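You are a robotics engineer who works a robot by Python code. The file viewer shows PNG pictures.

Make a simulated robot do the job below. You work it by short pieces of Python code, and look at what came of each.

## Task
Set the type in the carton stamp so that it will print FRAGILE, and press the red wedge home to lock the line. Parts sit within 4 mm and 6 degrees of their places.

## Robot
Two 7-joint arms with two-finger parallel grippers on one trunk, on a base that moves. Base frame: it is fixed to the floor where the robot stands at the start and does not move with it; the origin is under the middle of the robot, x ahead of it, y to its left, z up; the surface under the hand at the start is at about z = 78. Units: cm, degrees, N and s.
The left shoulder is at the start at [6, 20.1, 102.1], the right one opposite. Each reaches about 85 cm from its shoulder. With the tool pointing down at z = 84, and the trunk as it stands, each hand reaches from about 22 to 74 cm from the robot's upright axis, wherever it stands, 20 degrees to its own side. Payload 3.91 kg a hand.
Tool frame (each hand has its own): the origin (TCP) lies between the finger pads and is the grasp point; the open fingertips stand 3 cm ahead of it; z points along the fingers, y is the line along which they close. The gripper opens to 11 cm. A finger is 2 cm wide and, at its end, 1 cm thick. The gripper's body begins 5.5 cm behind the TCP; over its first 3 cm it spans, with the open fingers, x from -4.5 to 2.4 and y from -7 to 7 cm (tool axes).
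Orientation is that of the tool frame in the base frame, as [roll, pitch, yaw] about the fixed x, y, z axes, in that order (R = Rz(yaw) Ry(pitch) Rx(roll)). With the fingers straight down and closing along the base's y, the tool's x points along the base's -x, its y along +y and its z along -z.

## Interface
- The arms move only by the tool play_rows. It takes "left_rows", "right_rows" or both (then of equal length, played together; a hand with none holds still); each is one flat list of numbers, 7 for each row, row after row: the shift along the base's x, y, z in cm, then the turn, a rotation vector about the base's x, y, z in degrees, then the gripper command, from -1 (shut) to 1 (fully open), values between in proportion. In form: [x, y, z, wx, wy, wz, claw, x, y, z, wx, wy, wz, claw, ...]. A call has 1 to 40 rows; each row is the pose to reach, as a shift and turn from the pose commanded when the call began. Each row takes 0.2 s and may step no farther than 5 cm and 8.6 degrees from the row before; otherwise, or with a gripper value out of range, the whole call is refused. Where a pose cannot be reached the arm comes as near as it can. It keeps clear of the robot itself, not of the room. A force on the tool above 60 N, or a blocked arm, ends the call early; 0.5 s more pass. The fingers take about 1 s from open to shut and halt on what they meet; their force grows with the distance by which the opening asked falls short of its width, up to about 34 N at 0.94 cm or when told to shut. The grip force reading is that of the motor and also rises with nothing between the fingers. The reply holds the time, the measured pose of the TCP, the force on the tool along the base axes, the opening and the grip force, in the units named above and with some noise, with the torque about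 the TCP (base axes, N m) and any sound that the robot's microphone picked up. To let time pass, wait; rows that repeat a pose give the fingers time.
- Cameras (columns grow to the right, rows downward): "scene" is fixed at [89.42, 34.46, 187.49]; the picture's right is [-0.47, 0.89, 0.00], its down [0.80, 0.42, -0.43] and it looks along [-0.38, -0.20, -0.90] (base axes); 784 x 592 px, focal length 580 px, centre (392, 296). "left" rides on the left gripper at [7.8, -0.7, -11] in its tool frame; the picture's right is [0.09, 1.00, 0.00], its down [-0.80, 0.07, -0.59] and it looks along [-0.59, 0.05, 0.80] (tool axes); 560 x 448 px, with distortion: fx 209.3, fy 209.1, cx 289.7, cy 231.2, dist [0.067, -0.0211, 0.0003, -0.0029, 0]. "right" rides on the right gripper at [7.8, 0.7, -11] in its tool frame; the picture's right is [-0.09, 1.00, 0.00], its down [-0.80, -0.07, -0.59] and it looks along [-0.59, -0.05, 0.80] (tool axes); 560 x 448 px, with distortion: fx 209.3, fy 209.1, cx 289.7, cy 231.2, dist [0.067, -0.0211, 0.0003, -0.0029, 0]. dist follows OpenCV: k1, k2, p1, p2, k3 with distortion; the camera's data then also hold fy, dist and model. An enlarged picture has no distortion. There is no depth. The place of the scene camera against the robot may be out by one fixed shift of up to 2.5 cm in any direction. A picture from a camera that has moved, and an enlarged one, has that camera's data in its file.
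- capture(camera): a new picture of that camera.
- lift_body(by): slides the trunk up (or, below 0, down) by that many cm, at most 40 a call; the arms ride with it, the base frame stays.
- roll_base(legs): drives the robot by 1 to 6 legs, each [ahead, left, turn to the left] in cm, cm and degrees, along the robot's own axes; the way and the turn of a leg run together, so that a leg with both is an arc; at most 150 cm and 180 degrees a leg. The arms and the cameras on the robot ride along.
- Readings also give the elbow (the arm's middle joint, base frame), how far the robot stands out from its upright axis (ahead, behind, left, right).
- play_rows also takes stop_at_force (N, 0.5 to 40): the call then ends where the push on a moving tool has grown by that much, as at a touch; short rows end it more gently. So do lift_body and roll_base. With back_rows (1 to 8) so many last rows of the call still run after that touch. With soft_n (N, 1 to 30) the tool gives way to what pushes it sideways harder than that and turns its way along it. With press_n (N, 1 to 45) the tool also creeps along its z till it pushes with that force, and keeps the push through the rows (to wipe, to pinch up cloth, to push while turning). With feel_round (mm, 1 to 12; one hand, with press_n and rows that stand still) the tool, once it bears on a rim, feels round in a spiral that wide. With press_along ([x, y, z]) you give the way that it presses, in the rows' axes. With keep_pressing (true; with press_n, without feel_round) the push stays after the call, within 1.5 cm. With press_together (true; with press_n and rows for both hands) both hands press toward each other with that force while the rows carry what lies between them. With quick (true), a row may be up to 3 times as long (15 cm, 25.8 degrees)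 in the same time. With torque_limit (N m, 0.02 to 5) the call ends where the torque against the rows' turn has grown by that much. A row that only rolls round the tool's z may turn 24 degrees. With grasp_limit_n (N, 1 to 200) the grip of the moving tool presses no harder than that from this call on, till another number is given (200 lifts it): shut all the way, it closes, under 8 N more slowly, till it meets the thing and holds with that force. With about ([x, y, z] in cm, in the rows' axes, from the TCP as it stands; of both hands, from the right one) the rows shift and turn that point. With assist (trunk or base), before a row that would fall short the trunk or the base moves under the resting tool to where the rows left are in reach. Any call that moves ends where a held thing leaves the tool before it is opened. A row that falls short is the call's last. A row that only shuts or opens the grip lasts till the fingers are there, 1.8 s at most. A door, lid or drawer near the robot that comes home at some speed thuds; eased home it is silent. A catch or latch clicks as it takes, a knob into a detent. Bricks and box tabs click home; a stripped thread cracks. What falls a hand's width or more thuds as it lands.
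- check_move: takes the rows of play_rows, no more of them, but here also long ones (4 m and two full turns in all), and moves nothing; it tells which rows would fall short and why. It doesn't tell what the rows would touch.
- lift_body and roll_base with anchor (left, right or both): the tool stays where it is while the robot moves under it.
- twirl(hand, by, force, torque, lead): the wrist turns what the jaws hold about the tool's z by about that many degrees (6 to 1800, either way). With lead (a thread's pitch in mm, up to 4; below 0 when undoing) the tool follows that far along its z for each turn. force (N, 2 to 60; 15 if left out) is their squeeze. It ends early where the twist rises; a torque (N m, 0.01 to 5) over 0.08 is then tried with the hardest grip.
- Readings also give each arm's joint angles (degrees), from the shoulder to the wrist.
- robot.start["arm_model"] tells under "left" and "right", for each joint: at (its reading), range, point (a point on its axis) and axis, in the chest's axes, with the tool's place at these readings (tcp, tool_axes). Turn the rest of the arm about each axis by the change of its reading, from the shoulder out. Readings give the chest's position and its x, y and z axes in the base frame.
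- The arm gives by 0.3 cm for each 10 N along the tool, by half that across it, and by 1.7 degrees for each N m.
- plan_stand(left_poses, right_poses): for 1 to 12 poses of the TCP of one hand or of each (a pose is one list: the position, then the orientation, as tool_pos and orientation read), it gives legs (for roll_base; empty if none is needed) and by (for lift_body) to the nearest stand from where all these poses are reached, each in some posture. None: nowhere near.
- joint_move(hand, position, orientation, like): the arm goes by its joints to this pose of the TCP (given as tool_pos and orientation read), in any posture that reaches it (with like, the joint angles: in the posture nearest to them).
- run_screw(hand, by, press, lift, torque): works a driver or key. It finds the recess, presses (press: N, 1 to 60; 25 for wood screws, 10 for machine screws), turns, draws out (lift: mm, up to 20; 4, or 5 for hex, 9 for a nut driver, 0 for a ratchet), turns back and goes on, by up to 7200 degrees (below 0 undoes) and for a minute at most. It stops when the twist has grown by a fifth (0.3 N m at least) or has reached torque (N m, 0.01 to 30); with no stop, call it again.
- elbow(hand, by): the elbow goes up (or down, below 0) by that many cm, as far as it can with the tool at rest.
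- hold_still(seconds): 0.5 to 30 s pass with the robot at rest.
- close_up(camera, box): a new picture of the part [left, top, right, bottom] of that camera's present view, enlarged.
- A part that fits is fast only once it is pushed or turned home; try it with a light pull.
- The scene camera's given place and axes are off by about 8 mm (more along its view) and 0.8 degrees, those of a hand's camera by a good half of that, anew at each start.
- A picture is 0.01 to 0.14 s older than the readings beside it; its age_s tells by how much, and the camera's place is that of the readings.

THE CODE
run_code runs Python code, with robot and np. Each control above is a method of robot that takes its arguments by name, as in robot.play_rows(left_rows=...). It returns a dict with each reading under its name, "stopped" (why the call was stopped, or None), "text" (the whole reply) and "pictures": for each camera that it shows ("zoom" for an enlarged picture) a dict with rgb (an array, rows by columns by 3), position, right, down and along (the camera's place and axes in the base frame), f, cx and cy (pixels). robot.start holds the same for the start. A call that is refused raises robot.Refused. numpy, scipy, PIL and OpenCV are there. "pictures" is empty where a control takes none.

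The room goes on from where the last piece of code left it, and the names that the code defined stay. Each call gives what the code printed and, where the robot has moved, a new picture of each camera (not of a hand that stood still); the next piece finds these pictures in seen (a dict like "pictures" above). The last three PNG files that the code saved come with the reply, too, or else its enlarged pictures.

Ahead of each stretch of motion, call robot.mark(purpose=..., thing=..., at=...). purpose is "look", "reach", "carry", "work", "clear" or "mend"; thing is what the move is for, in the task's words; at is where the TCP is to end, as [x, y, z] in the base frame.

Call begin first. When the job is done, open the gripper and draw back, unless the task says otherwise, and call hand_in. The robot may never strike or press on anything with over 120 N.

Request:
begin()

```text
The code runs in /workdir/runs/start0.
time: 0.0
left_tool_pos: [42.03, 14.8, 113.74]
left_orientation: [-180.0, 0.0, 180.0]
left_ft_force: [-0.5, 0.1, 0.6]
left_wrist_torque: [0.01, 0.01, -0.01]
left_opening: 11.01
left_grasp_force: 0.0
left_joint angles: [-27.3, 14.5, -4.0, 83.6, -17.4, 90.2, 24.6]
left_elbow: [13.91, 27.69, 134.37]
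right_tool_pos: [40.64, -18.41, 110.03]
right_orientation: [180.0, -0.1, 179.9]
right_ft_force: [-0.1, -0.4, -0.1]
right_wrist_torque: [-0.01, -0.03, 0.02]
right_opening: 10.99
right_grasp_force: 0.1
right_joint angles: [-9.3, 10.2, 10.6, 93.3, -20.8, 84.2, 23.3]
right_elbow: [12.02, -30.78, 133.84]
trunk travel left (down, up): [-46.5, 12.5]
robot x, y, heading: [0.09, 0.18, -0.0]
stands out: [47.0, 28.7, 35.0, 37.9]
chest position: [0.15, -0.01, 102.13]
chest axes: [[1.0, 0.0, -0.0015], [0.0, 1.0, 0.0001], [0.0015, -0.0001, 1.0]]
at 0 s; pictures: scene, right, left
```

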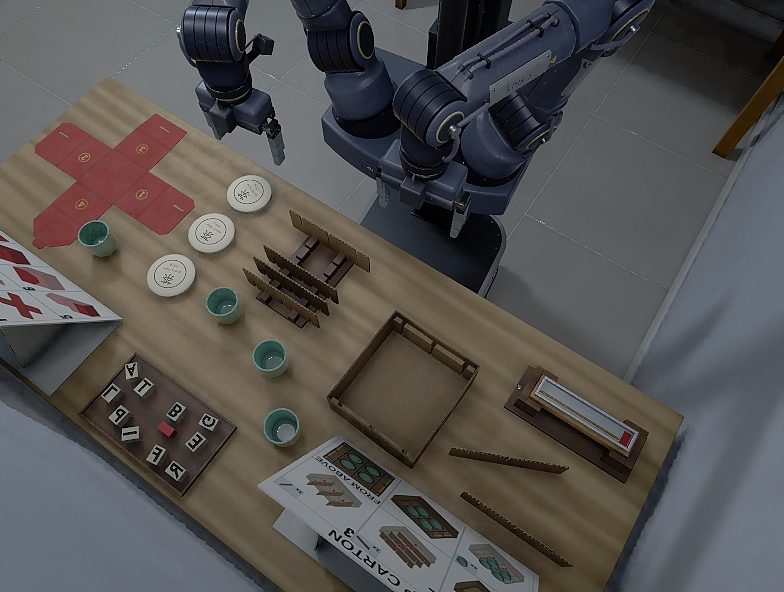

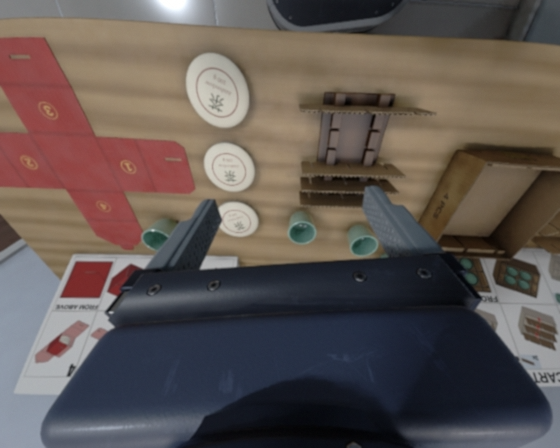

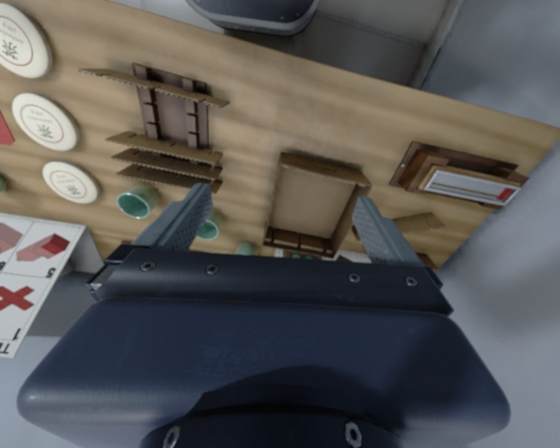

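```python
from PIL import Image
import json
def save(p,name,scale=1):
    im=Image.fromarray(np.asarray(p['rgb']).astype(np.uint8))
    if scale!=1: im=im.resize((int(im.width*scale),int(im.height*scale)),Image.LANCZOS)
    im.save(name)
r=robot.close_up(camera='scene',box=[70,340,250,505]); zt=r['pictures']['zoom']; save(zt,'tray.png')
print(r['text']); print({k:v for k,v in zt.items() if k!='rgb'}, zt['rgb'].shape)
r=robot.close_up(camera='scene',box=[490,355,660,495]); zs=r['pictures']['zoom']; save(zs,'stamp.png')
print({k:v for k,v in zs.items() if k!='rgb'}, zs['rgb'].shape)
r=robot.close_up(camera='left',box=[380,120,540,240]); zl=r['pictures']['zoom']; save(zl,'stampL.png')
print({k:v for k,v in zl.items() if k!='rgb'}, zl['rgb'].shape)
print(robot.start.keys()); print(robot.start['arm_model'])
```

```text
3.59 times; it has an f, cx and cy of its own
{'position': array([ 89.42,  34.46, 187.49]), 'right': array([-0.465 ,  0.8853,  0.    ]), 'down': array([ 0.7973,  0.4188, -0.4347]), 'along': array([-0.3848, -0.2021, -0.9006]), 'f': 2082.6, 'cx': 1224.4, 'cy': -157.9, 'age_s': 0.049} (592, 784, 3)
{'position': array([ 89.42,  34.46, 187.49]), 'right': array([-0.465 ,  0.8853,  0.    ]), 'down': array([ 0.7973,  0.4188, -0.4347]), 'along': array([-0.3848, -0.2021, -0.9006]), 'f': 2454.5, 'cx': -381.8, 'cy': -249.5, 'age_s': 0.049} (592, 784, 3)
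{'position': array([ 34.45,  14.05, 124.83]), 'right': array([-0.0862,  0.9963,  0.002 ]), 'down': array([0.8015, 0.0681, 0.5942]), 'along': array([ 0.5919,  0.0528, -0.8043]), 'f': 772.7, 'cx': -327.0, 'cy': 407.5, 'age_s': 0.025} (445, 560, 3)
dict_keys(['stopped', 'text', 'time', 'left_tool_pos', 'left_orientation', 'left_ft_force', 'left_wrist_torque', 'left_opening', 'left_grasp_force', 'left_joint angles', 'left_elbow', 'right_tool_pos', 'right_orientation', 'right_ft_force', 'right_wrist_torque', 'right_opening', 'right_grasp_force', 'right_joint angles', 'right_elbow', 'trunk travel left (down, up)', 'robot x, y, heading', 'stands out', 'chest position', 'chest axes', 'pictures', 'arm_model'])
{'left': {'at': [-27.34, 14.47, -4.01, 83.57, -17.35, 90.15, 24.58], 'range': [[-129.0, 129.0], [-84.0, 118.0], [-147.0, 147.0], [2.0, 152.0], [-164.0, 164.0], [-115.0, 115.0], [-172.0, 172.0]], 'point': [[5.87, 14.63, -15.09], [5.85, 20.15, 0.03], [8.09, 22.43, 9.65], [13.31, 27.73, 32.11], [22.39, 23.58, 32.16], [41.68, 14.76, 32.26], [41.7, 14.76, 25.26]], 'axis': [[-0.0014, 0.343, 0.9393], [0.4597, 0.8344, -0.304], [-0.2206, -0.2243, -0.9492], [0.3984, 0.8676, -0.2976], [-0.9094, 0.4159, -0.0048], [0.4159, 0.9094, 0.0007], [-0.0023, 0.0003, 1.0]], 'slides': [False, False, False, False, False, False, False], 'tcp': [41.73, 14.75, 11.76], 'tool_axes': [[-1.0, 0.0, -0.0023], [0.0, 1.0, -0.0003], [0.0023, -0.0003, -1.0]]}, 'right': {'at': [-9.25, 10.17, 10.58, 93.3, -20.8, 84.15, 23.3], 'range': [[-129.0, 129.0], [-84.0, 118.0], [-147.0, 147.0], [2.0, 152.0], [-164.0, 164.0], [-115.0, 115.0], [-172.0, 172.0]], 'point': [[5.87, -14.61, -15.09], [5.85, -20.13, 0.03], [7.6, -23.28, 9.51], [11.69, -30.63, 31.62], [20.82, -26.71, 30.63], [40.21, -18.37, 28.51], [40.23, -18.37, 21.51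]], 'axis': [[0.0014, 0.3428, -0.9394], [-0.1613, 0.9272, 0.3381], [0.1729, -0.3107, 0.9346], [-0.3369, 0.873, 0.3526], [0.9141, 0.3931, -0.1], [-0.3951, 0.9186, -0.0008], [0.0021, 0.0, -1.0]], 'slides': [False, False, False, False, False, False, False], 'tcp': [40.26, -18.37, 8.01], 'tool_axes': [[-1.0, 0.0005, -0.0021], [0.0005, 1.0, 0.0], [0.0021, 0.0, -1.0]]}}
at 0 s; pictures: tray.png, stamp.png, stampL.png
```

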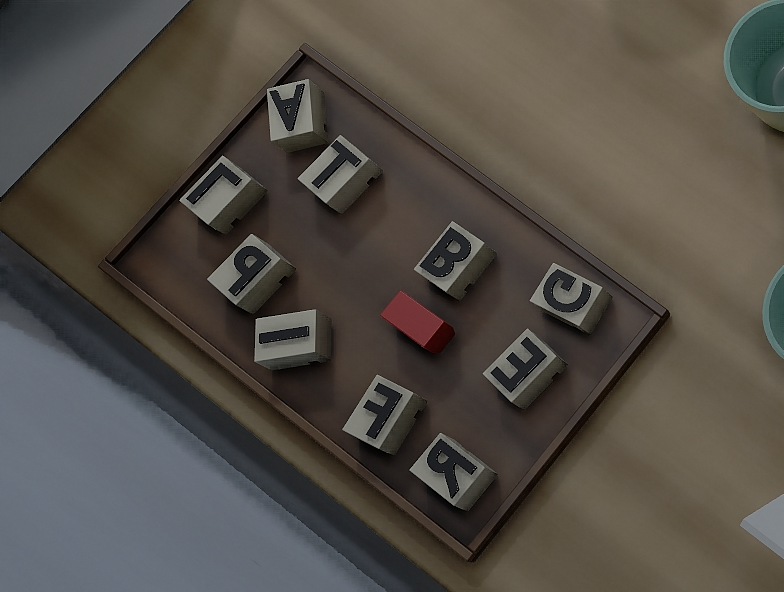

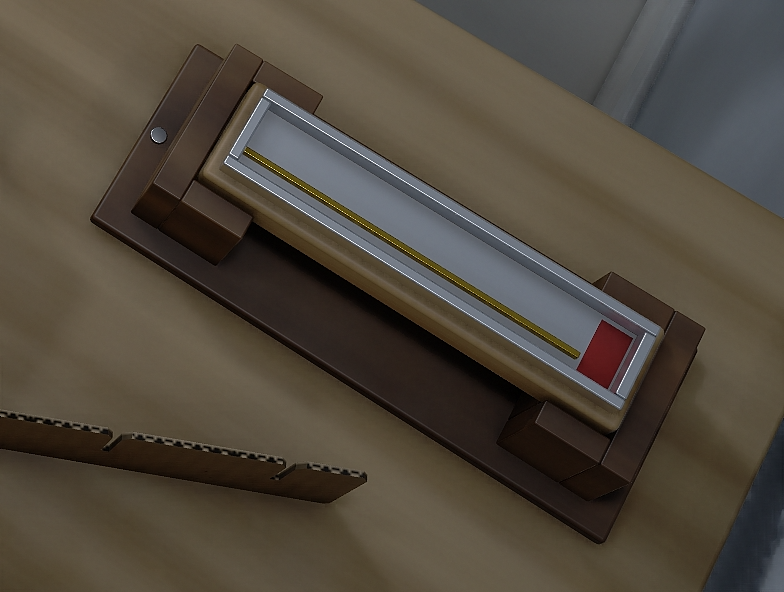

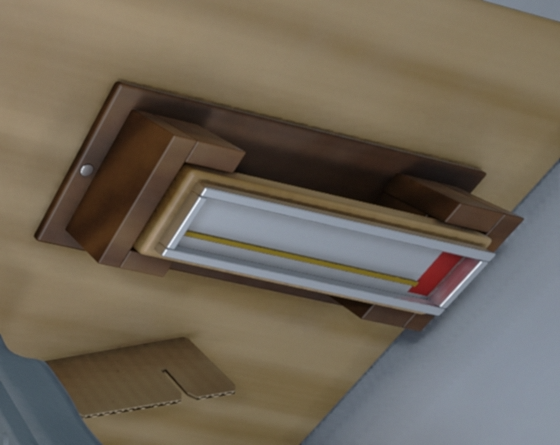

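```python
def bright(p,name,g=0.7,scale=1):
    a=(np.asarray(p['rgb'])/255.)**g
    a=a/np.percentile(a,99.8); 
    im=Image.fromarray((np.clip(a,0,1)*255).astype(np.uint8))
    if scale!=1: im=im.resize((int(im.width*scale),int(im.height*scale)),Image.LANCZOS)
    im.save(name)
def zoom(cam,box,name,g=0.7,scale=1):
    r=robot.close_up(camera=cam,box=box); z=r['pictures']['zoom']; bright(z,name,g,scale); return z
zt1=zoom('scene',[95,352,195,427],'t1.png')
zt2=zoom('scene',[135,400,245,483],'t2.png')
zs1=zoom('scene',[590,405,660,458],'s1.png')
```

```text
at 0 s; pictures: t1.png, t2.png, s1.png
```

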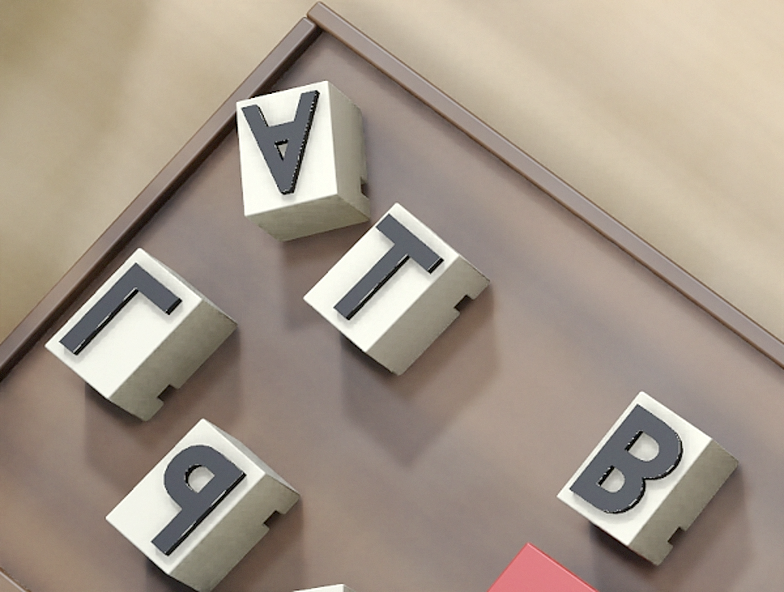

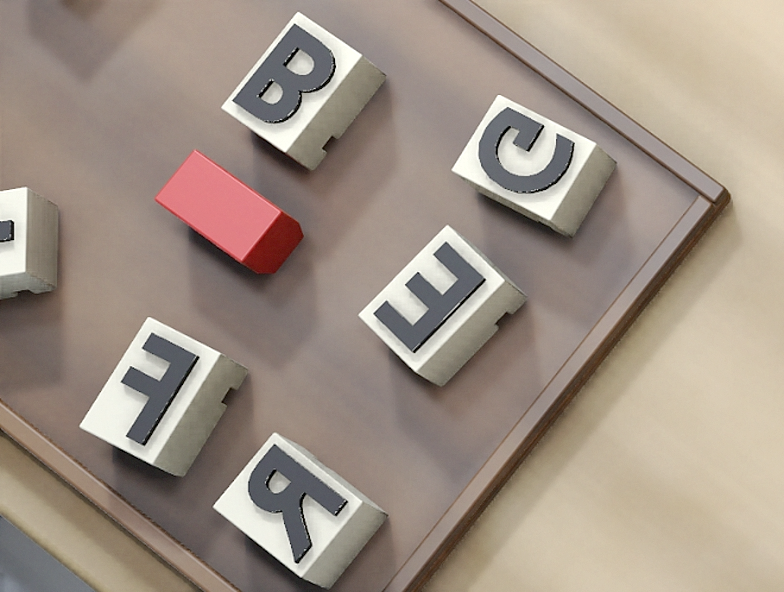

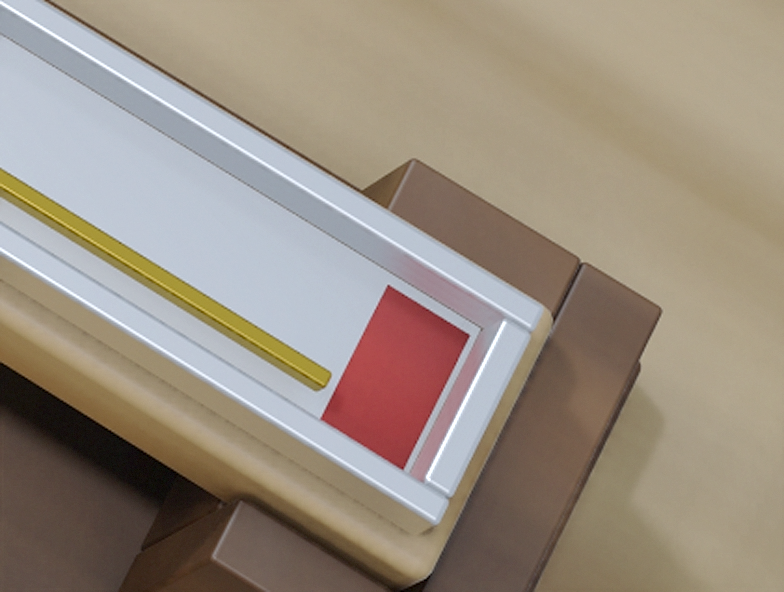

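```python
import cv2
def ray(p,u,v):
    if 'dist' in p and p.get('dist') is not None:
        K=np.array([[p['f'],0,p['cx']],[0,p.get('fy',p['f']),p['cy']],[0,0,1]])
        x,y=cv2.undistortPointsIter(np.array([[[u,v]]],float),K,np.array(p['dist'],float),None,None,(3,100,1e-9))[0,0]
    else:
        x=(u-p['cx'])/p['f']; y=(v-p['cy'])/p['f']
    d=np.array(p['right'])*x+np.array(p['down'])*y+np.array(p['along'])
    return np.array(p['position'],float),d/np.linalg.norm(d)
def onz(p,u,v,z):
    o,d=ray(p,u,v); return o+d*(z-o[2])/d[2]
def tri(obs):
    A=np.zeros((3,3));b=np.zeros(3);rs=[]
    for p,u,v in obs:
        o,d=ray(p,u,v);M=np.eye(3)-np.outer(d,d);A+=M;b+=M@o;rs.append((o,M))
    X=np.linalg.solve(A,b); return X,[round(float(np.linalg.norm(M@(X-o))),3) for o,M in rs]
def proj(p,X):
    X=np.atleast_2d(X)-np.array(p['position'])
    c=np.stack([X@np.array(p['right']),X@np.array(p['down']),X@np.array(p['along'])],1)
    if 'dist' in p and p.get('dist') is not None:
        K=np.array([[p['f'],0,p['cx']],[0,p.get('fy',p['f']),p['cy']],[0,0,1]])
        return cv2.projectPoints(c.astype(float),np.zeros(3),np.zeros(3),K,np.array(p['dist'],float))[0][:,0]
    return np.stack([c[:,0]/c[:,2]*p['f']+p['cx'],c[:,1]/c[:,2]*p['f']+p['cy']],1)
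np.set_printoptions(precision=2,suppress=True,linewidth=160)
P0=robot.start['pictures']
print({k:v for k,v in P0['left'].items() if k!='rgb'})
for n,(u,v) in dict(A=(288,107),T=(331,166),L=(213,187),P=(243,266),I=(285,335),B=(447,253),G=(566,292),E=(517,365),F=(376,409),R=(446,467),W=(413,319)).items():
    print(n,onz(zt,u,v,81))
for u,v in [(303,45),(668,313),(473,558),(100,264)]: print('tray',onz(zt,u,v,79))
print('stamp')
print(tri([(zs,266,89),(zl,205,187)]))
print(tri([(zs,225,162),(zl,162,252)]))
print(tri([(zs,661,330),(zl,495,254)]))
print(tri([(zs,620,408),(zl,440,314)]))
print(tri([(zs,158,134),(zl,86,170)]))
print(tri([(zs,578,354),(zl,417,283)]))
print(tri([(zs,92,217),(zl,35,237)]))
print('table', [onz(P0['scene'],u,v,78) for u,v in [(108,77),(684,416),(0,362),(270,590)]])
```

```text
{'position': array([ 34.45,  14.05, 124.83]), 'right': array([-0.09,  1.  ,  0.  ]), 'down': array([0.8 , 0.07, 0.59]), 'along': array([ 0.59,  0.05, -0.8 ]), 'f': 209.3, 'cx': 289.7, 'cy': 231.2, 'fy': 209.1, 'dist': array([ 0.07, -0.02,  0.  , -0.  ,  0.  ]), 'model': 'radial', 'age_s': 0.025}
A [ 81.14 -26.47  81.  ]
T [ 82.68 -22.38  81.  ]
L [ 86.47 -27.15  81.  ]
P [ 89.06 -23.04  81.  ]
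I [ 90.87 -18.85  81.  ]
B [ 83.6  -14.12  81.  ]
G [82.4  -7.46 81.  ]
E [86.61 -7.48 81.  ]
F [ 91.68 -12.44  81.  ]
R [92.34 -7.61 81.  ]
W [ 87.18 -13.57  81.  ]
tray [ 77.75 -29.16  79.  ]
tray [80.7  -2.89 79.  ]
tray [95.31 -4.55 79.  ]
tray [ 92.47 -30.86  79.  ]
stamp
(array([46.94, 43.93, 84.61]), [0.136, 0.136])
(array([50.81, 43.52, 84.47]), [0.187, 0.187])
(array([49.22, 62.28, 84.66]), [0.224, 0.224])
(array([53.12, 61.73, 84.71]), [0.227, 0.227])
(array([48.57, 40.91, 78.12]), [0.13, 0.13])
(array([51.56, 59.66, 84.11]), [0.208, 0.208])
(array([53.37, 39.75, 77.48]), [0.148, 0.148])
table [array([ 21.32, -83.46,  78.  ]), array([39.24, 70.93, 78.  ]), array([ 91.72, -52.25,  78.  ]), array([100.83,  17.26,  78.  ])]
at 0 s; pictures: none, as the robot has not moved
```

```python
zb=zoom('scene',[290,20,560,300],'b1.png',0.6)
zb2=zoom('left',[150,0,350,110],'b2.png',0.6)
zb3=zoom('right',[230,0,430,110],'b3.png',0.6)
# corners: order = top-left.. (two corners at letter top first, then two at letter foot)
C={'A':(zt1,[(245,216),(338,194),(328,81),(237,98)]),
'L':(zt1,[(46,345),(109,392),(202,295),(139,249)]),
'G':(zt2,[(594,137),(546,211),(453,170),(499,95)]),
'E':(zt2,[(450,225),(507,277),(417,368),(359,315)]),
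'F':(zt2,[(149,317),(221,352),(153,462),(80,426)]),
'R':(zt2,[(214,506),(276,433),(362,490),(301,565)]),
'W':(zt2,[(155,201),(195,151),(281,211),(242,263)]),
'I':(zt,[(316,309),(317,353),(254,362),(255,318)])}
for n,(p,c) in C.items():
    X=np.array([onz(p,u,v,81) for u,v in c]); up=(X[0]+X[1]-X[2]-X[3])/2
    print(n,X.mean(0),[round(np.linalg.norm(X[i]-X[(i+1)%4]),2) for i in range(4)],round(np.degrees(np.arctan2(up[1],up[0])),1))
# heights
def height(p,top,bot,ztop):
    T=onz(p,*top,ztop); zz=np.linspace(ztop-6,ztop,601)
    e=[np.linalg.norm(proj(p,[T[0],T[1],z])[0]-bot) for z in zz]; return ztop-zz[np.argmin(e)],min(e)
print(height(zt1,(338,194),(370,220),81),height(zt1,(109,392),(147,421),81),height(zt1,(458,253),(490,280),81),height(zt2,(281,211),(304,235),81))
```

```text
A [ 81.19 -26.28  81.  ] [np.float64(2.22), np.float64(3.0), np.float64(2.2), np.float64(3.12)] 42.8
L [ 86.47 -26.97  81.  ] [np.float64(2.1), np.float64(2.95), np.float64(2.1), np.float64(2.95)] -8.3
G [82.42 -7.48 81.  ] [np.float64(2.16), np.float64(2.76), np.float64(2.16), np.float64(2.84)] 95.0
E [86.49 -7.35 81.  ] [np.float64(2.12), np.float64(3.01), np.float64(2.13), np.float64(3.03)] 166.9
F [ 91.71 -12.28  81.  ] [np.float64(2.17), np.float64(2.99), np.float64(2.18), np.float64(2.99)] -177.0
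R [92.26 -7.58 81.  ] [np.float64(2.18), np.float64(2.75), np.float64(2.19), np.float64(2.79)] -92.8
W [ 87.2  -13.61  81.  ] [np.float64(1.53), np.float64(2.93), np.float64(1.54), np.float64(2.97)] -94.5
I [ 90.87 -18.81  81.  ] [np.float64(2.29), np.float64(3.14), np.float64(2.27), np.float64(3.07)] 126.2
(np.float64(2.030000000000001), np.float64(0.5522017473481274)) (np.float64(2.230000000000004), np.float64(4.627323776534584)) (np.float64(2.1599999999999966), np.float64(0.8474264399256312)) (np.float64(2.0799999999999983), np.float64(6.931241471913098))
at 0 s; pictures: b1.png, b2.png, b3.png
```

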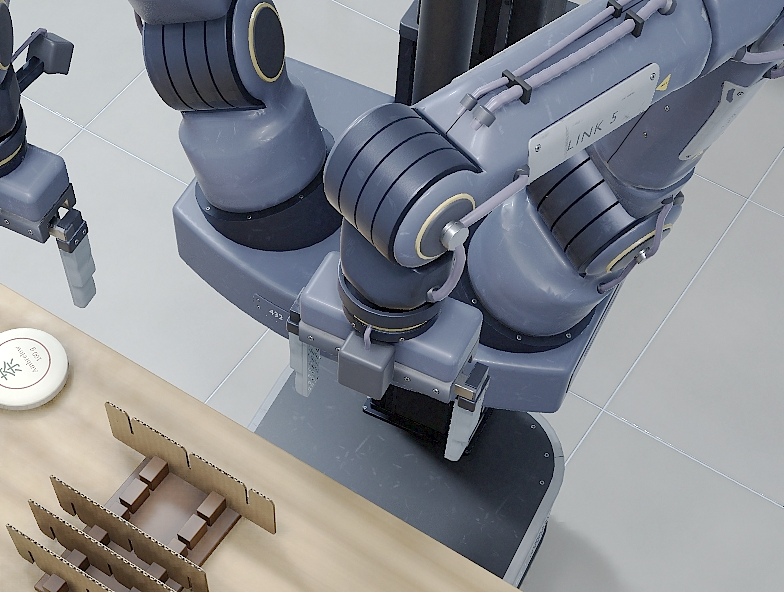

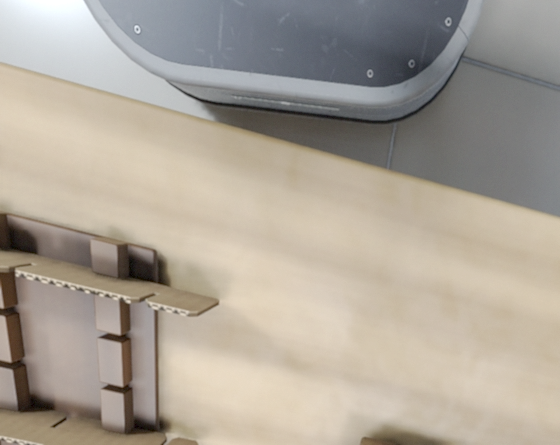

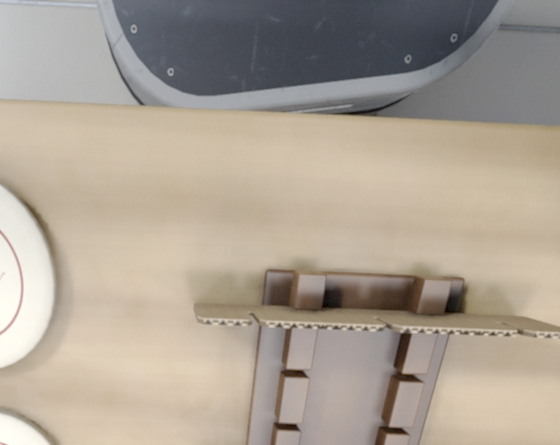

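```python
T0=dict(F=(91.7,-12.3,-177),R=(92.3,-7.6,-92.8),A=(81.2,-26.3,42.8),G=(82.4,-7.5,95),I=(90.9,-18.8,126),L=(86.5,-27,-8.3),E=(86.5,-7.35,167),W=(87.2,-13.6,-94.5))
poses=[[x,y,83,180,0,((a-90+180)%360)-180] for x,y,a in T0.values()]+[[49,45.3,88,180,0,-97],[51,61,88,180,0,-97]]
r=robot.plan_stand(left_poses=poses); print(r)
r=robot.plan_stand(right_poses=poses); print(r)
r=robot.plan_stand(right_poses=poses[:8]); print(r)
r=robot.plan_stand(left_poses=poses[:8]); print(r)
za=zoom('scene',[240,400,500,592],'a1.png')
za2=zoom('scene',[0,215,240,410],'a2.png')
za3=zoom('right',[0,190,300,430],'a3.png')
```

```text
{'stopped': None, 'text': 'legs: [[30.0, -7.5, 0.0], [0.0, 0.0, -30.0]]\nby: 10.0', 'legs': [[30.0, -7.5, 0.0], [0.0, 0.0, -30.0]], 'by': 10.0, 'pictures': {}}
{'stopped': None, 'text': 'legs: [[15.0, 7.5, 0.0], [0.0, 0.0, 60.0]]\nby: 10.0', 'legs': [[15.0, 7.5, 0.0], [0.0, 0.0, 60.0]], 'by': 10.0, 'pictures': {}}
{'stopped': None, 'text': 'legs: [[30.0, 7.5, 0.0], [0.0, 0.0, 15.0]]\nby: 10.0', 'legs': [[30.0, 7.5, 0.0], [0.0, 0.0, 15.0]], 'by': 10.0, 'pictures': {}}
{'stopped': None, 'text': 'legs: [[30.0, -22.5, 0.0], [0.0, 0.0, -15.0]]\nby: 10.0', 'legs': [[30.0, -22.5, 0.0], [0.0, 0.0, -15.0]], 'by': 10.0, 'pictures': {}}
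at 0 s; pictures: scene, a1.png, a2.png, a3.png
```

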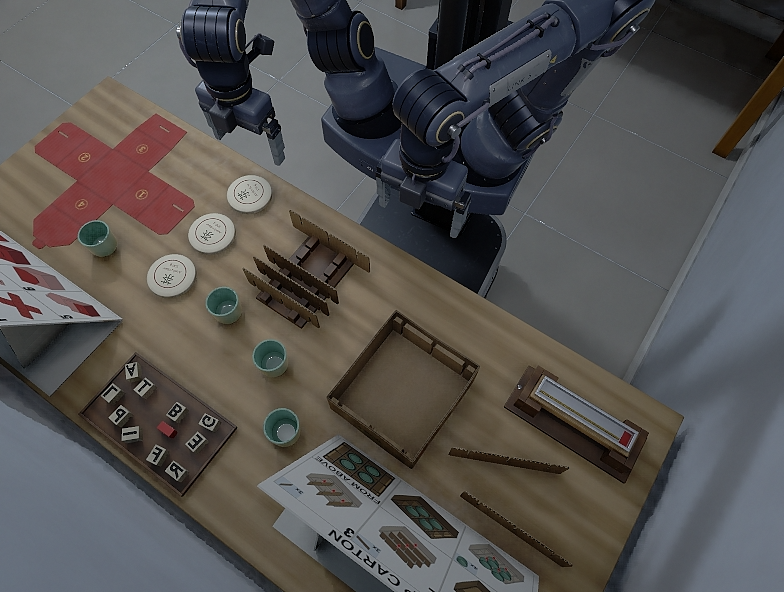

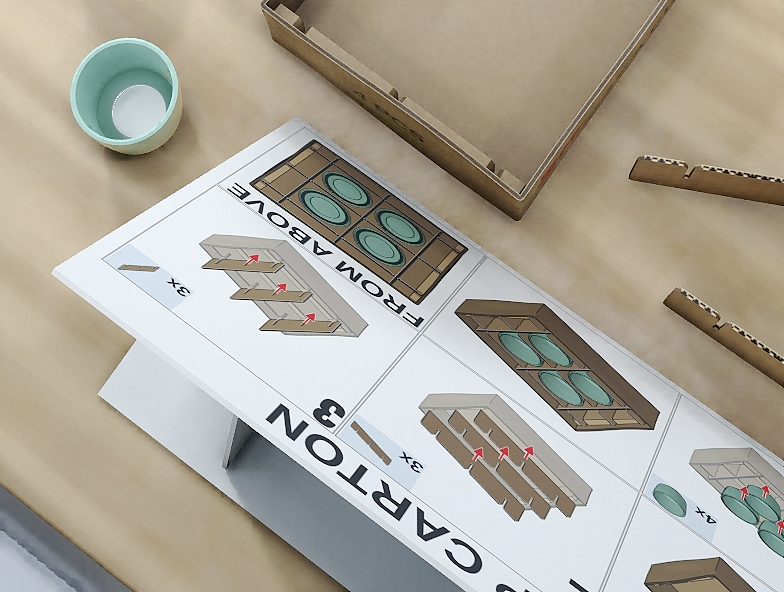

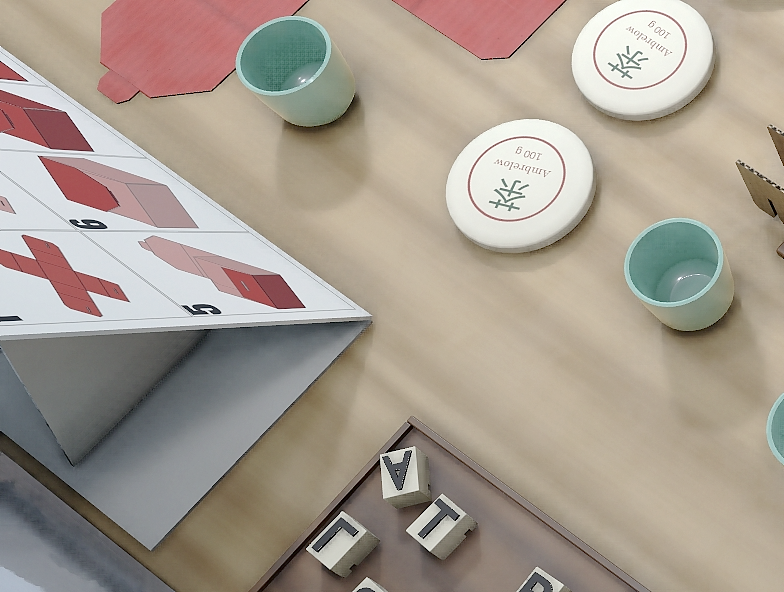

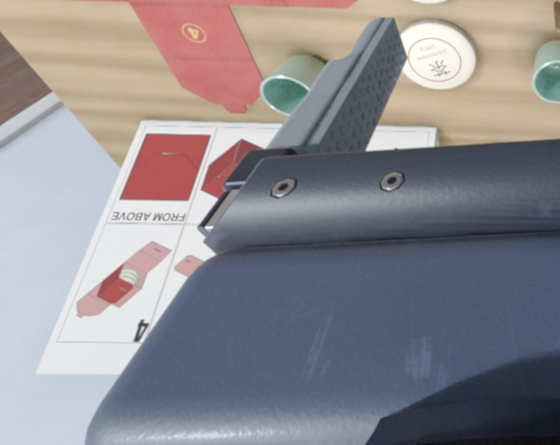

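```python
S=P0['scene'];L0=P0['left'];R0=P0['right']
print('sign1 near corner',onz(za2,372,318,78.5),'base far',onz(za2,151,549,78.2), 'strut',onz(za2,72,464,78.3),onz(za2,207,331,78.3))
print(tri([(za2,372,318),(za3,438,127)]))
print('sign1 other corner',onz(za3,141,120,78.5))
# top corner of sign 1 far side: lies in vertical plane through the other corner
def on_plane(p,u,v,X0,n):
    o,d=ray(p,u,v); n=np.array(n,float); return o+d*((np.array(X0)-o)@n)/(d@n)
ny=[np.sin(np.radians(6.6)),np.cos(np.radians(6.6)),0]
print('sign1 top',on_plane(za3,36,373,onz(za3,141,120,78.5),ny), on_plane(za2,0,336,onz(za2,372,318,78.5),ny))
c2=onz(za,296,118,78.5);print('sign2',c2,'base',onz(za,99,394,78.2),'top',on_plane(za,52,271,c2,ny))
print('cups',[onz(S,u,v,84) for u,v in [(221,301),(269,355),(281,425)]], tri([(S,221,301),(R0,302,233),(L0,133,205)]))
print('rack divider',tri([(S,290,209),(R0,300,109),(L0,79,71)]),tri([(S,369,259),(R0,435,113),(L0,222,107)]))
print('carton',tri([(S,396,310),(L0,279,164)]),tri([(S,479,367),(L0,371,186)]))
# chest plate by symmetry
from scipy.optimize import least_squares
def sym(a,b):
    f=lambda X:np.r_[proj(zb,[X[0],-X[1],X[2]])[0]-a,proj(zb,X)[0]-b]
    s=least_squares(f,[15,20,80]);return s.x,s.fun
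print(sym((178,258),(557,411)),sym((174,209),(572,372)))
for z in (30,35,40):print('col',onz(zb,362,409,z),onz(zb,475,455,z))
for z in (84,82,80):print('dividers', onz(S,452,447,z),onz(S,569,468,z),onz(S,464,491,z),onz(S,571,563,z))
```

```text
sign1 near corner [ 73.24 -36.27  78.5 ] base far [ 92.39 -38.61  78.2 ] strut [ 90.44 -47.    78.3 ] [ 79.13 -45.6   78.3 ]
(array([ 73.01, -36.41,  77.33]), [0.522, 0.522])
sign1 other corner [ 66.57 -77.38  78.5 ]
sign1 top [ 81.69 -79.13 104.32] [ 86.64 -37.82 101.82]
sign2 [73.04 14.49 78.5 ] base [92.18 12.3  78.2 ] top [ 88.1   12.75 103.92]
cups [array([ 61.85, -18.1 ,  84.  ]), array([66.94, -3.57, 84.  ]), array([77.11,  5.58, 84.  ])] (array([ 61.35, -18.01,  83.23]), [0.55, 0.519, 0.439])
rack divider (array([ 37.38, -16.8 ,  84.66]), [0.452, 0.297, 0.252]) (array([39.92,  3.45, 84.34]), [0.257, 0.224, 0.05])
carton (array([48.01, 13.42, 85.11]), [0.148, 0.148]) (array([51.05, 32.37, 84.74]), [0.157, 0.157])
(array([14.8 , 22.76, 79.99]), array([ 1.37, -3.24, -1.28,  3.02])) (array([14.14, 22.97, 86.58]), array([ 0.37, -0.89, -0.34,  0.83]))
col [-6.95 -9.28 30.  ] [-7.49  9.46 30.  ]
col [-3.89 -7.89 35.  ] [-4.42 10.26 35.  ]
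col [-0.83 -6.5  40.  ] [-1.34 11.05 40.  ]
dividers [66.4  34.29 84.  ] [60.23 53.76 84.  ] [72.15 39.25 84.  ] [74.24 59.25 84.  ]
dividers [65.96 34.29 82.  ] [59.67 54.13 82.  ] [71.82 39.34 82.  ] [73.95 59.73 82.  ]
dividers [65.51 34.29 80.  ] [59.1  54.51 80.  ] [71.49 39.43 80.  ] [73.65 60.2  80.  ]
at 0 s; pictures: none, as the robot has not moved
```

```python
from scipy.spatial.transform import Rotation as Rot
AM=robot.start['arm_model']['left']
def fk(q,full=False):
    R=np.eye(3);t=np.zeros(3);pts=[]
    for i in range(7):
        a=np.array(AM['axis'][i]);a=a/np.linalg.norm(a);p=np.array(AM['point'][i])
        pts.append(R@p+t)
        Ri=Rot.from_rotvec(a*np.radians(q[i]-AM['at'][i])).as_matrix()
        t=t+R@(p-Ri@p);R=R@Ri
    out=(R@np.array(AM['tcp'])+t,R@np.array(AM['tool_axes']).T)
    return out+(np.array(pts),) if full else out
lo,hi=np.array(AM['range']).T
def Rz(a): return Rot.from_euler('z',a,degrees=True).as_matrix()
def Rdown(yaw): return Rot.from_euler('xyz',[180,0,yaw],degrees=True).as_matrix()
def ik(X,R,stand,q0,q3=None,free7=True):
    bx,by,h,cz=stand
    Xc=Rz(-h)@(np.array(X)-[bx,by,cz]);Rc=Rz(-h)@R
    def f(q):
        p,Rq=fk(q);return np.r_[p-Xc,20*Rot.from_matrix(Rq@Rc.T).as_rotvec(),0.01*(q[2]-(q0[2] if q3 is None else q3))]
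    l=lo.copy();u=hi.copy()
    if free7:l[6]=-720;u[6]=720
    s=least_squares(f,np.clip(q0,l+.1,u-.1),bounds=(l,u));q=s.x;q[6]=(q[6]+180)%360-180
    return q,np.linalg.norm(s.fun[:6])
for stand in [(30,-7.5,-30,112.1),(24,-10,-25,113),(24,-13,-20,113)]:
    print(stand, np.array(stand[:2])+(Rz(stand[2])@[5.85,20.15,0])[:2])
    for n,(x,y,a) in T0.items():
        q,e=ik([x,y,82.5],Rdown(a+90),stand,np.array([0,50,0,60,0,80,0.]),0);print(n,q.round(0),round(e,2))
    for X in ([49,45.3,88],[51,61,88]):
        for q3 in (-20,0,20):
            q,e=ik(X,Rdown(83),stand,np.array([90,30,0,80,0,80,0.]),q3);print(X,q.round(0),round(e,2))
```

```text
(30, -7.5, -30, 112.1) [45.14  7.03]
F [ 11.  61.  -0.  76. -30.  43. 134.] 0.0
R [  16.   58.    0.   79.  -30.   42. -146.] 0.0
A [ -8.  66.  -0.  80. -31.  41.  16.] 0.0
G [ 13.  51.  -0. 102. -43.  30.  61.] 0.0
I [  4.  66.  -0.  70. -28.  47.  82.] 0.0
L [ -6.  71.  -0.  67. -27.  48. -43.] 0.0
E [ 14.  53.  -0.  93. -36.  34. 123.] 0.0
W [   7.   58.    0.   86.  -33.   38. -135.] 0.0
[49, 45.3, 88] [ 99.  28. -20. 107.  34.  32. 151.] 0.0
[49, 45.3, 88] [115.  27.  -0. 107.  17.  29. 164.] 0.0
[49, 45.3, 88] [129.  28.  18. 107.  -1.  28. 179.] 0.0
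[51, 61, 88] [104.  45. -20.  66.  28.  55. 164.] 0.0
[51, 61, 88] [115.  44.   0.  66.  10.  52. 173.] 0.0
[51, 61, 88] [ 125.   45.   20.   66.   -8.   52. -176.] 0.0
(24, -10, -25, 113) [37.82  5.79]
F [  9.  71.  -0.  55. -25.  53. 123.] 0.0
R [  14.   68.    0.   58.  -25.   52. -157.] 0.0
A [ -7.  73.  -0.  65. -27.  48.   4.] 0.0
G [ 12.  58.  -0.  86. -34.  37.  45.] 0.0
I [  4.  76.  -0.  48. -24.  57.  71.] 0.0
L [ -5.  80.  -0.  47. -24.  57. -54.] 0.0
E [ 13.  61.  -0.  76. -30.  42. 111.] 0.0
W [   7.   67.    0.   68.  -28.   47. -147.] 0.0
[49, 45.3, 88] [ 84.  30. -20. 101.  25.  33. 169.] 0.0
[49, 45.3, 88] [  99.   29.   -0.  101.    6.   30. -176.] 0.0
[49, 45.3, 88] [ 114.   30.   20.  101.  -14.   31. -160.] 0.0
[51, 61, 88] [ 92.  49. -20.  58.  23.  57. 175.] 0.0
[51, 61, 88] [ 102.   47.   -0.   58.    5.   55. -176.] 0.0
[51, 61, 88] [ 111.   49.   20.   58.  -14.   56. -167.] 0.0
(24, -13, -20, 113) [36.39  3.93]
F [  7.  73.  -0.  52. -25.  55. 120.] 0.0
R [  11.   71.    0.   54.  -25.   54. -160.] 0.0
A [-10.  74.  -0.  65. -27.  48.   2.] 0.0
G [ 10.  59.  -0.  84. -33.  38.  42.] 0.0
I [  1.  78.  -0.  46. -24.  58.  68.] 0.0
L [ -8.  81.   0.  46. -24.  58. -57.] 0.0
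E [ 11.  63.  -0.  73. -29.  44. 107.] 0.0
W [   5.   68.    0.   66.  -27.   48. -150.] 0.0
[49, 45.3, 88] [ 79.  32. -20.  96.  21.  35. 174.] 0.0
[49, 45.3, 88] [  93.   30.   -0.   96.    2.   33. -171.] 0.0
[49, 45.3, 88] [ 108.   32.   20.   96.  -17.   35. -157.] 0.0
[51, 61, 88] [ 88.  52. -20.  49.  21.  61. 179.] 0.0
[51, 61, 88] [  96.   51.    0.   49.    2.   60. -174.] 0.0
[51, 61, 88] [ 104.   52.   20.   49.  -16.   61. -166.] 0.0
at 0 s; pictures: none, as the robot has not moved
```

```python
zt3=zoom('scene',[112,405,188,462],'t3.png')
zs2=zoom('scene',[515,365,585,418],'s2.png')
zl2=zoom('left',[470,170,530,218],'s3.png')
```

```text
at 0 s; pictures: t3.png, s2.png, s3.png
```

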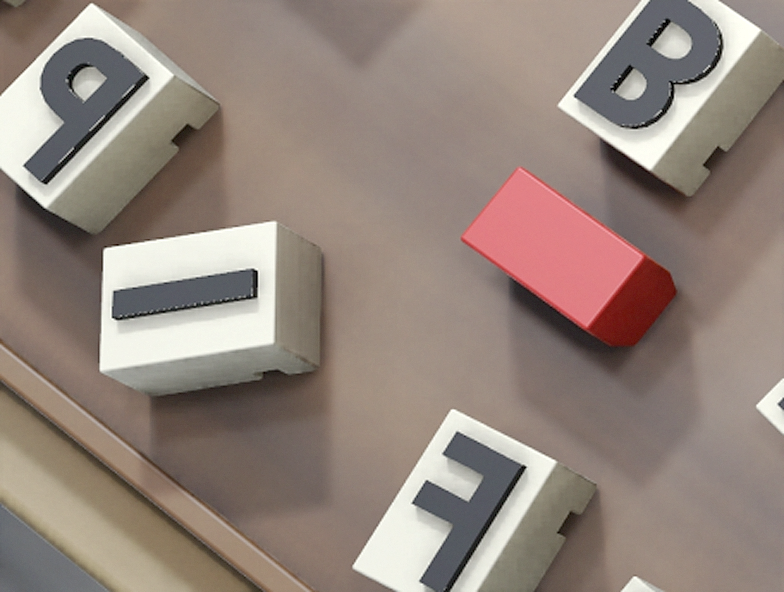

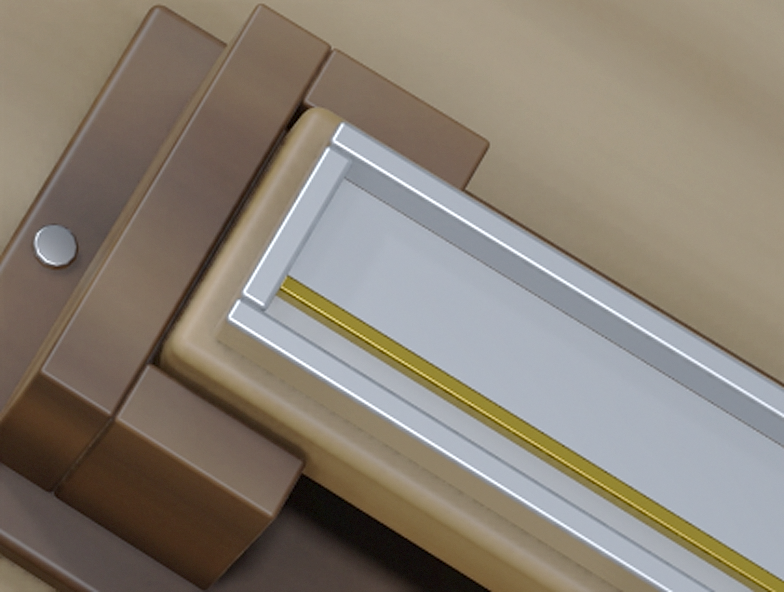

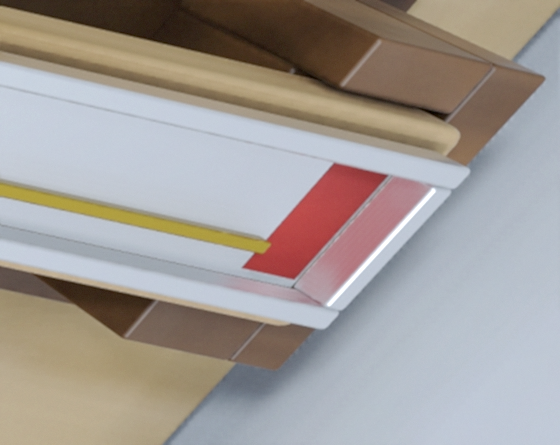

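```python
zr=84.5
pts=dict(o1=onz(zs2,340,122,zr),o2=onz(zs2,228,319,zr),o3=onz(zs1,546,308,zr),o4=onz(zs1,437,525,zr),i1=onz(zs2,351,157,zr),i2=onz(zs2,266,312,zr),i3=onz(zs1,505,318,zr),i4=onz(zs1,424,484,zr))
print(pts)
d=lambda a,b:round(float(np.linalg.norm(pts[a]-pts[b])),2)
print(d('o1','o2'),d('o3','o4'),d('o1','o3'),d('o2','o4'),d('i1','i2'),d('i3','i4'),d('i1','i3'),d('i2','i4'))
print(height(zs1,(505,318),(482,329),zr),height(zs2,(351,157),(345,178),zr))
robot.mark(purpose='reach',thing='type F in the tray',at=[72,-16,124.7])
r=robot.lift_body(by=11); print(r['text'])
r=robot.roll_base(legs=[[29,0,-30]]); print(r['text'])
```

```text
{'o1': array([46.76, 44.05, 84.5 ]), 'o2': array([50.75, 43.65, 84.5 ]), 'o3': array([48.87, 62.48, 84.5 ]), 'o4': array([52.94, 61.99, 84.5 ]), 'i1': array([47.24, 44.43, 84.5 ]), 'i2': array([50.35, 44.15, 84.5 ]), 'i3': array([49.32, 61.95, 84.5 ]), 'i4': array([52.42, 61.62, 84.5 ])}
4.01 4.1 18.55 18.47 3.12 3.12 17.65 17.58
(np.float64(0.9200000000000017), np.float64(2.5341849846126117)) (np.float64(0.8499999999999943), np.float64(7.935365114322295))
time: 1.8
left_tool_pos: [42.15, 14.64, 124.68]
left_orientation: [-180.0, -0.1, 180.0]
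left_ft_force: [-0.3, 0.5, 1.0]
left_wrist_torque: [0.03, 0.01, 0.02]
left_opening: 11.01
left_grasp_force: 0.1
left_joint angles: [-27.3, 14.5, -4.0, 83.7, -17.3, 90.0, 24.6]
left_elbow: [13.41, 27.74, 145.12]
right_tool_pos: [40.62, -18.41, 120.86]
right_orientation: [180.0, -0.2, 179.9]
right_ft_force: [-0.2, 0.3, 0.1]
right_wrist_torque: [0.0, -0.02, 0.05]
right_opening: 10.99
right_grasp_force: 0.1
right_joint angles: [-9.5, 10.2, 10.2, 93.5, -20.7, 84.0, 23.3]
right_elbow: [11.89, -30.61, 144.74]
trunk travel left (down, up): [-57.5, 1.5]
robot x, y, heading: [0.09, 0.18, -0.0]
stands out: [47.1, 28.7, 35.0, 37.9]
chest position: [0.24, -0.01, 113.03]
chest axes: [[1.0, 0.0, -0.0016], [0.0, 1.0, 0.0001], [0.0016, -0.0001, 1.0]]
time: 4.2
left_tool_pos: [70.97, -16.58, 124.73]
left_orientation: [-180.0, -0.1, 149.2]
left_ft_force: [-0.8, 0.1, 0.5]
left_wrist_torque: [-0.01, 0.05, -0.02]
left_opening: 11.01
left_grasp_force: 0.0
left_joint angles: [-27.3, 14.5, -4.0, 83.5, -17.3, 90.2, 24.6]
left_elbow: [53.24, 9.57, 145.04]
right_tool_pos: [52.66, -44.22, 120.92]
right_orientation: [179.9, -0.1, 149.1]
right_ft_force: [0.6, 0.4, 0.0]
right_wrist_torque: [0.01, 0.03, 0.01]
right_opening: 10.99
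right_grasp_force: 0.0
right_joint angles: [-9.5, 10.2, 10.2, 93.2, -20.7, 84.2, 23.2]
right_elbow: [21.77, -39.94, 144.7]
trunk travel left (down, up): [-57.5, 1.5]
robot x, y, heading: [27.26, -7.85, -30.8]
stands out: [47.1, 28.7, 34.9, 37.9]
chest position: [27.45, -7.66, 113.19]
chest axes: [[0.8587, -0.5125, -0.0019], [0.5125, 0.8587, 0.0002], [0.0016, -0.0011, 1.0]]
at 4 s; pictures: scene, right, left
```

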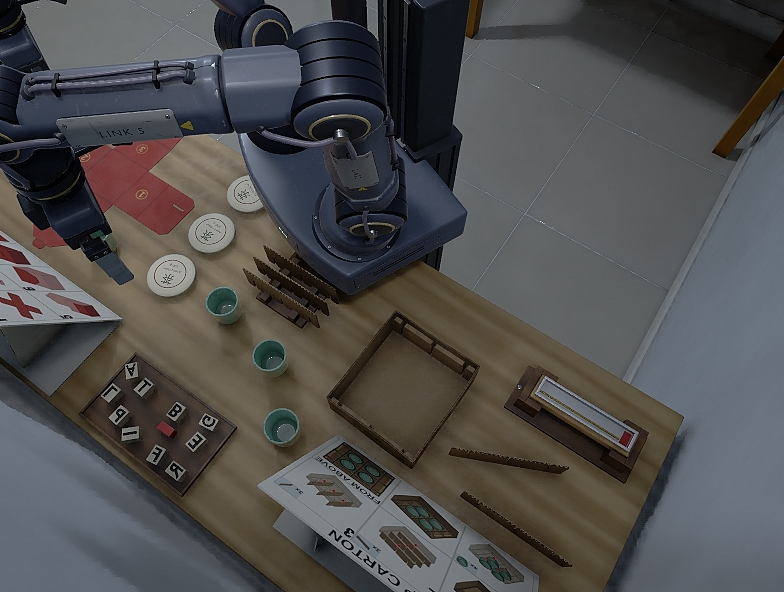

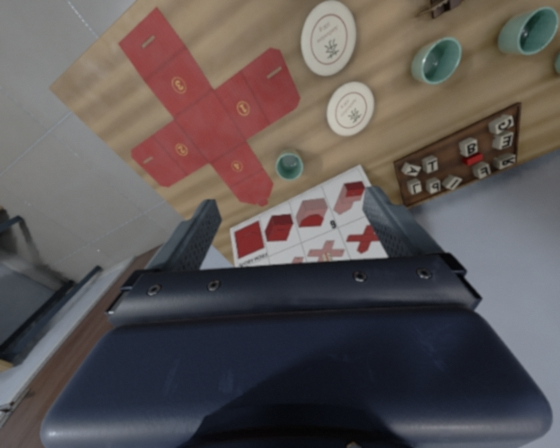

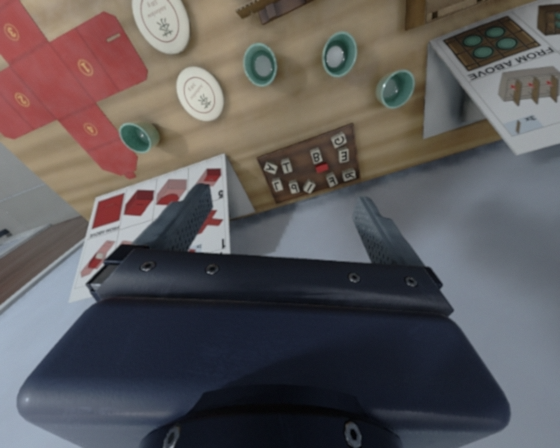

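```python
LOG={}
LOG['high']=zoom('left',[245,110,375,214],'h1.png',0.9,1.5)
for i in range(4):
    r=robot.capture(camera='left');p=r['pictures']['left'];print(r['text'],p['position'].tolist(),p['along'].tolist(),p['right'].tolist())
print(list(r.keys()))
LOG['high_full']=p
print(L0['position'].tolist(),L0['right'].tolist(),L0['down'].tolist(),L0['along'].tolist())
print('sign2 top',tri([(za,52,271),(p,518,154)]), 'sign1 corner',tri([(za2,372,318),(p,225,153)]))
LOG['fing_open']=zoom('left',[130,160,440,290],'h2.png',0.6,2)
```

```text
taken [63.96, -13.16, 135.8] [0.5343, -0.2566, -0.8054] [0.435, 0.9004, 0.0016]
taken [63.96, -13.16, 135.8] [0.5343, -0.2566, -0.8054] [0.435, 0.9004, 0.0016]
taken [63.96, -13.16, 135.8] [0.5343, -0.2566, -0.8054] [0.435, 0.9004, 0.0016]
taken [63.96, -13.16, 135.8] [0.5343, -0.2566, -0.8054] [0.435, 0.9004, 0.0016]
['stopped', 'text', 'taken', 'pictures']
[34.45, 14.05, 124.83] [-0.0862, 0.9963, 0.002] [0.8015, 0.0681, 0.5942] [0.5919, 0.0528, -0.8043]
sign2 top (array([ 87.83,  12.76, 103.23]), [0.321, 0.321]) sign1 corner (array([ 72.4 , -37.25,  75.88]), [0.779, 0.779])
at 4 s; pictures: h1.png, h2.png
```

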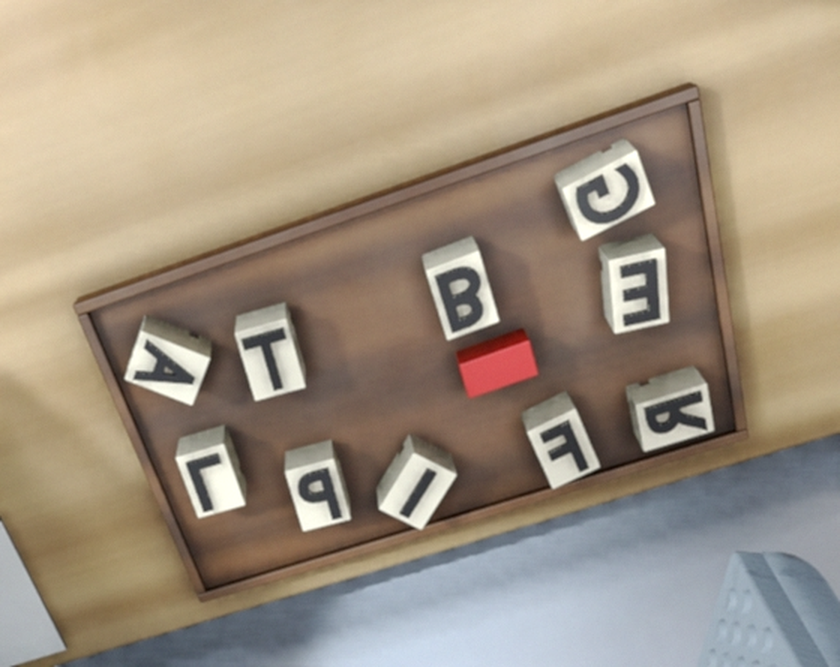

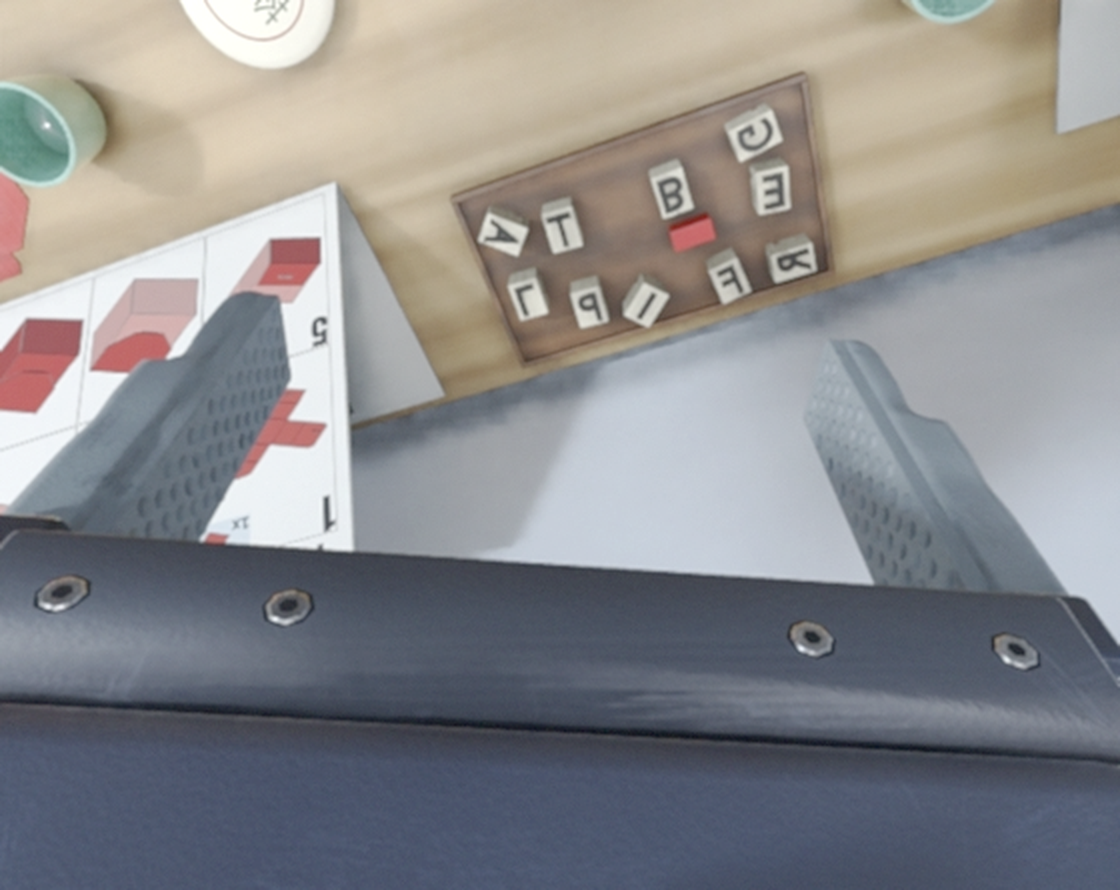

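```python
print('left wall floor line',onz(S,632,380,0),onz(S,725,163,0))
print('far wall floor line',onz(za3,0,120,0),onz(za3,53,92,0))
print('table far edge',[onz(S,u,v,78) for u,v in [(0,362),(140,478),(268,590)]])
zw=zoom('right',[0,230,160,448],'w1.png',0.6,1.6)
zw2=zoom('scene',[0,350,320,592],'w2.png',0.6)
```

```text
left wall floor line [-0.42 78.16  0.  ] [-105.87   83.58    0.  ]
far wall floor line [ 123.83 -244.55    0.  ] [ 112.15 -211.41    0.  ]
table far edge [array([ 91.72, -52.25,  78.  ]), array([ 96.51, -13.6 ,  78.  ]), array([100.99,  16.96,  78.  ])]
at 4 s; pictures: w1.png, w2.png
```

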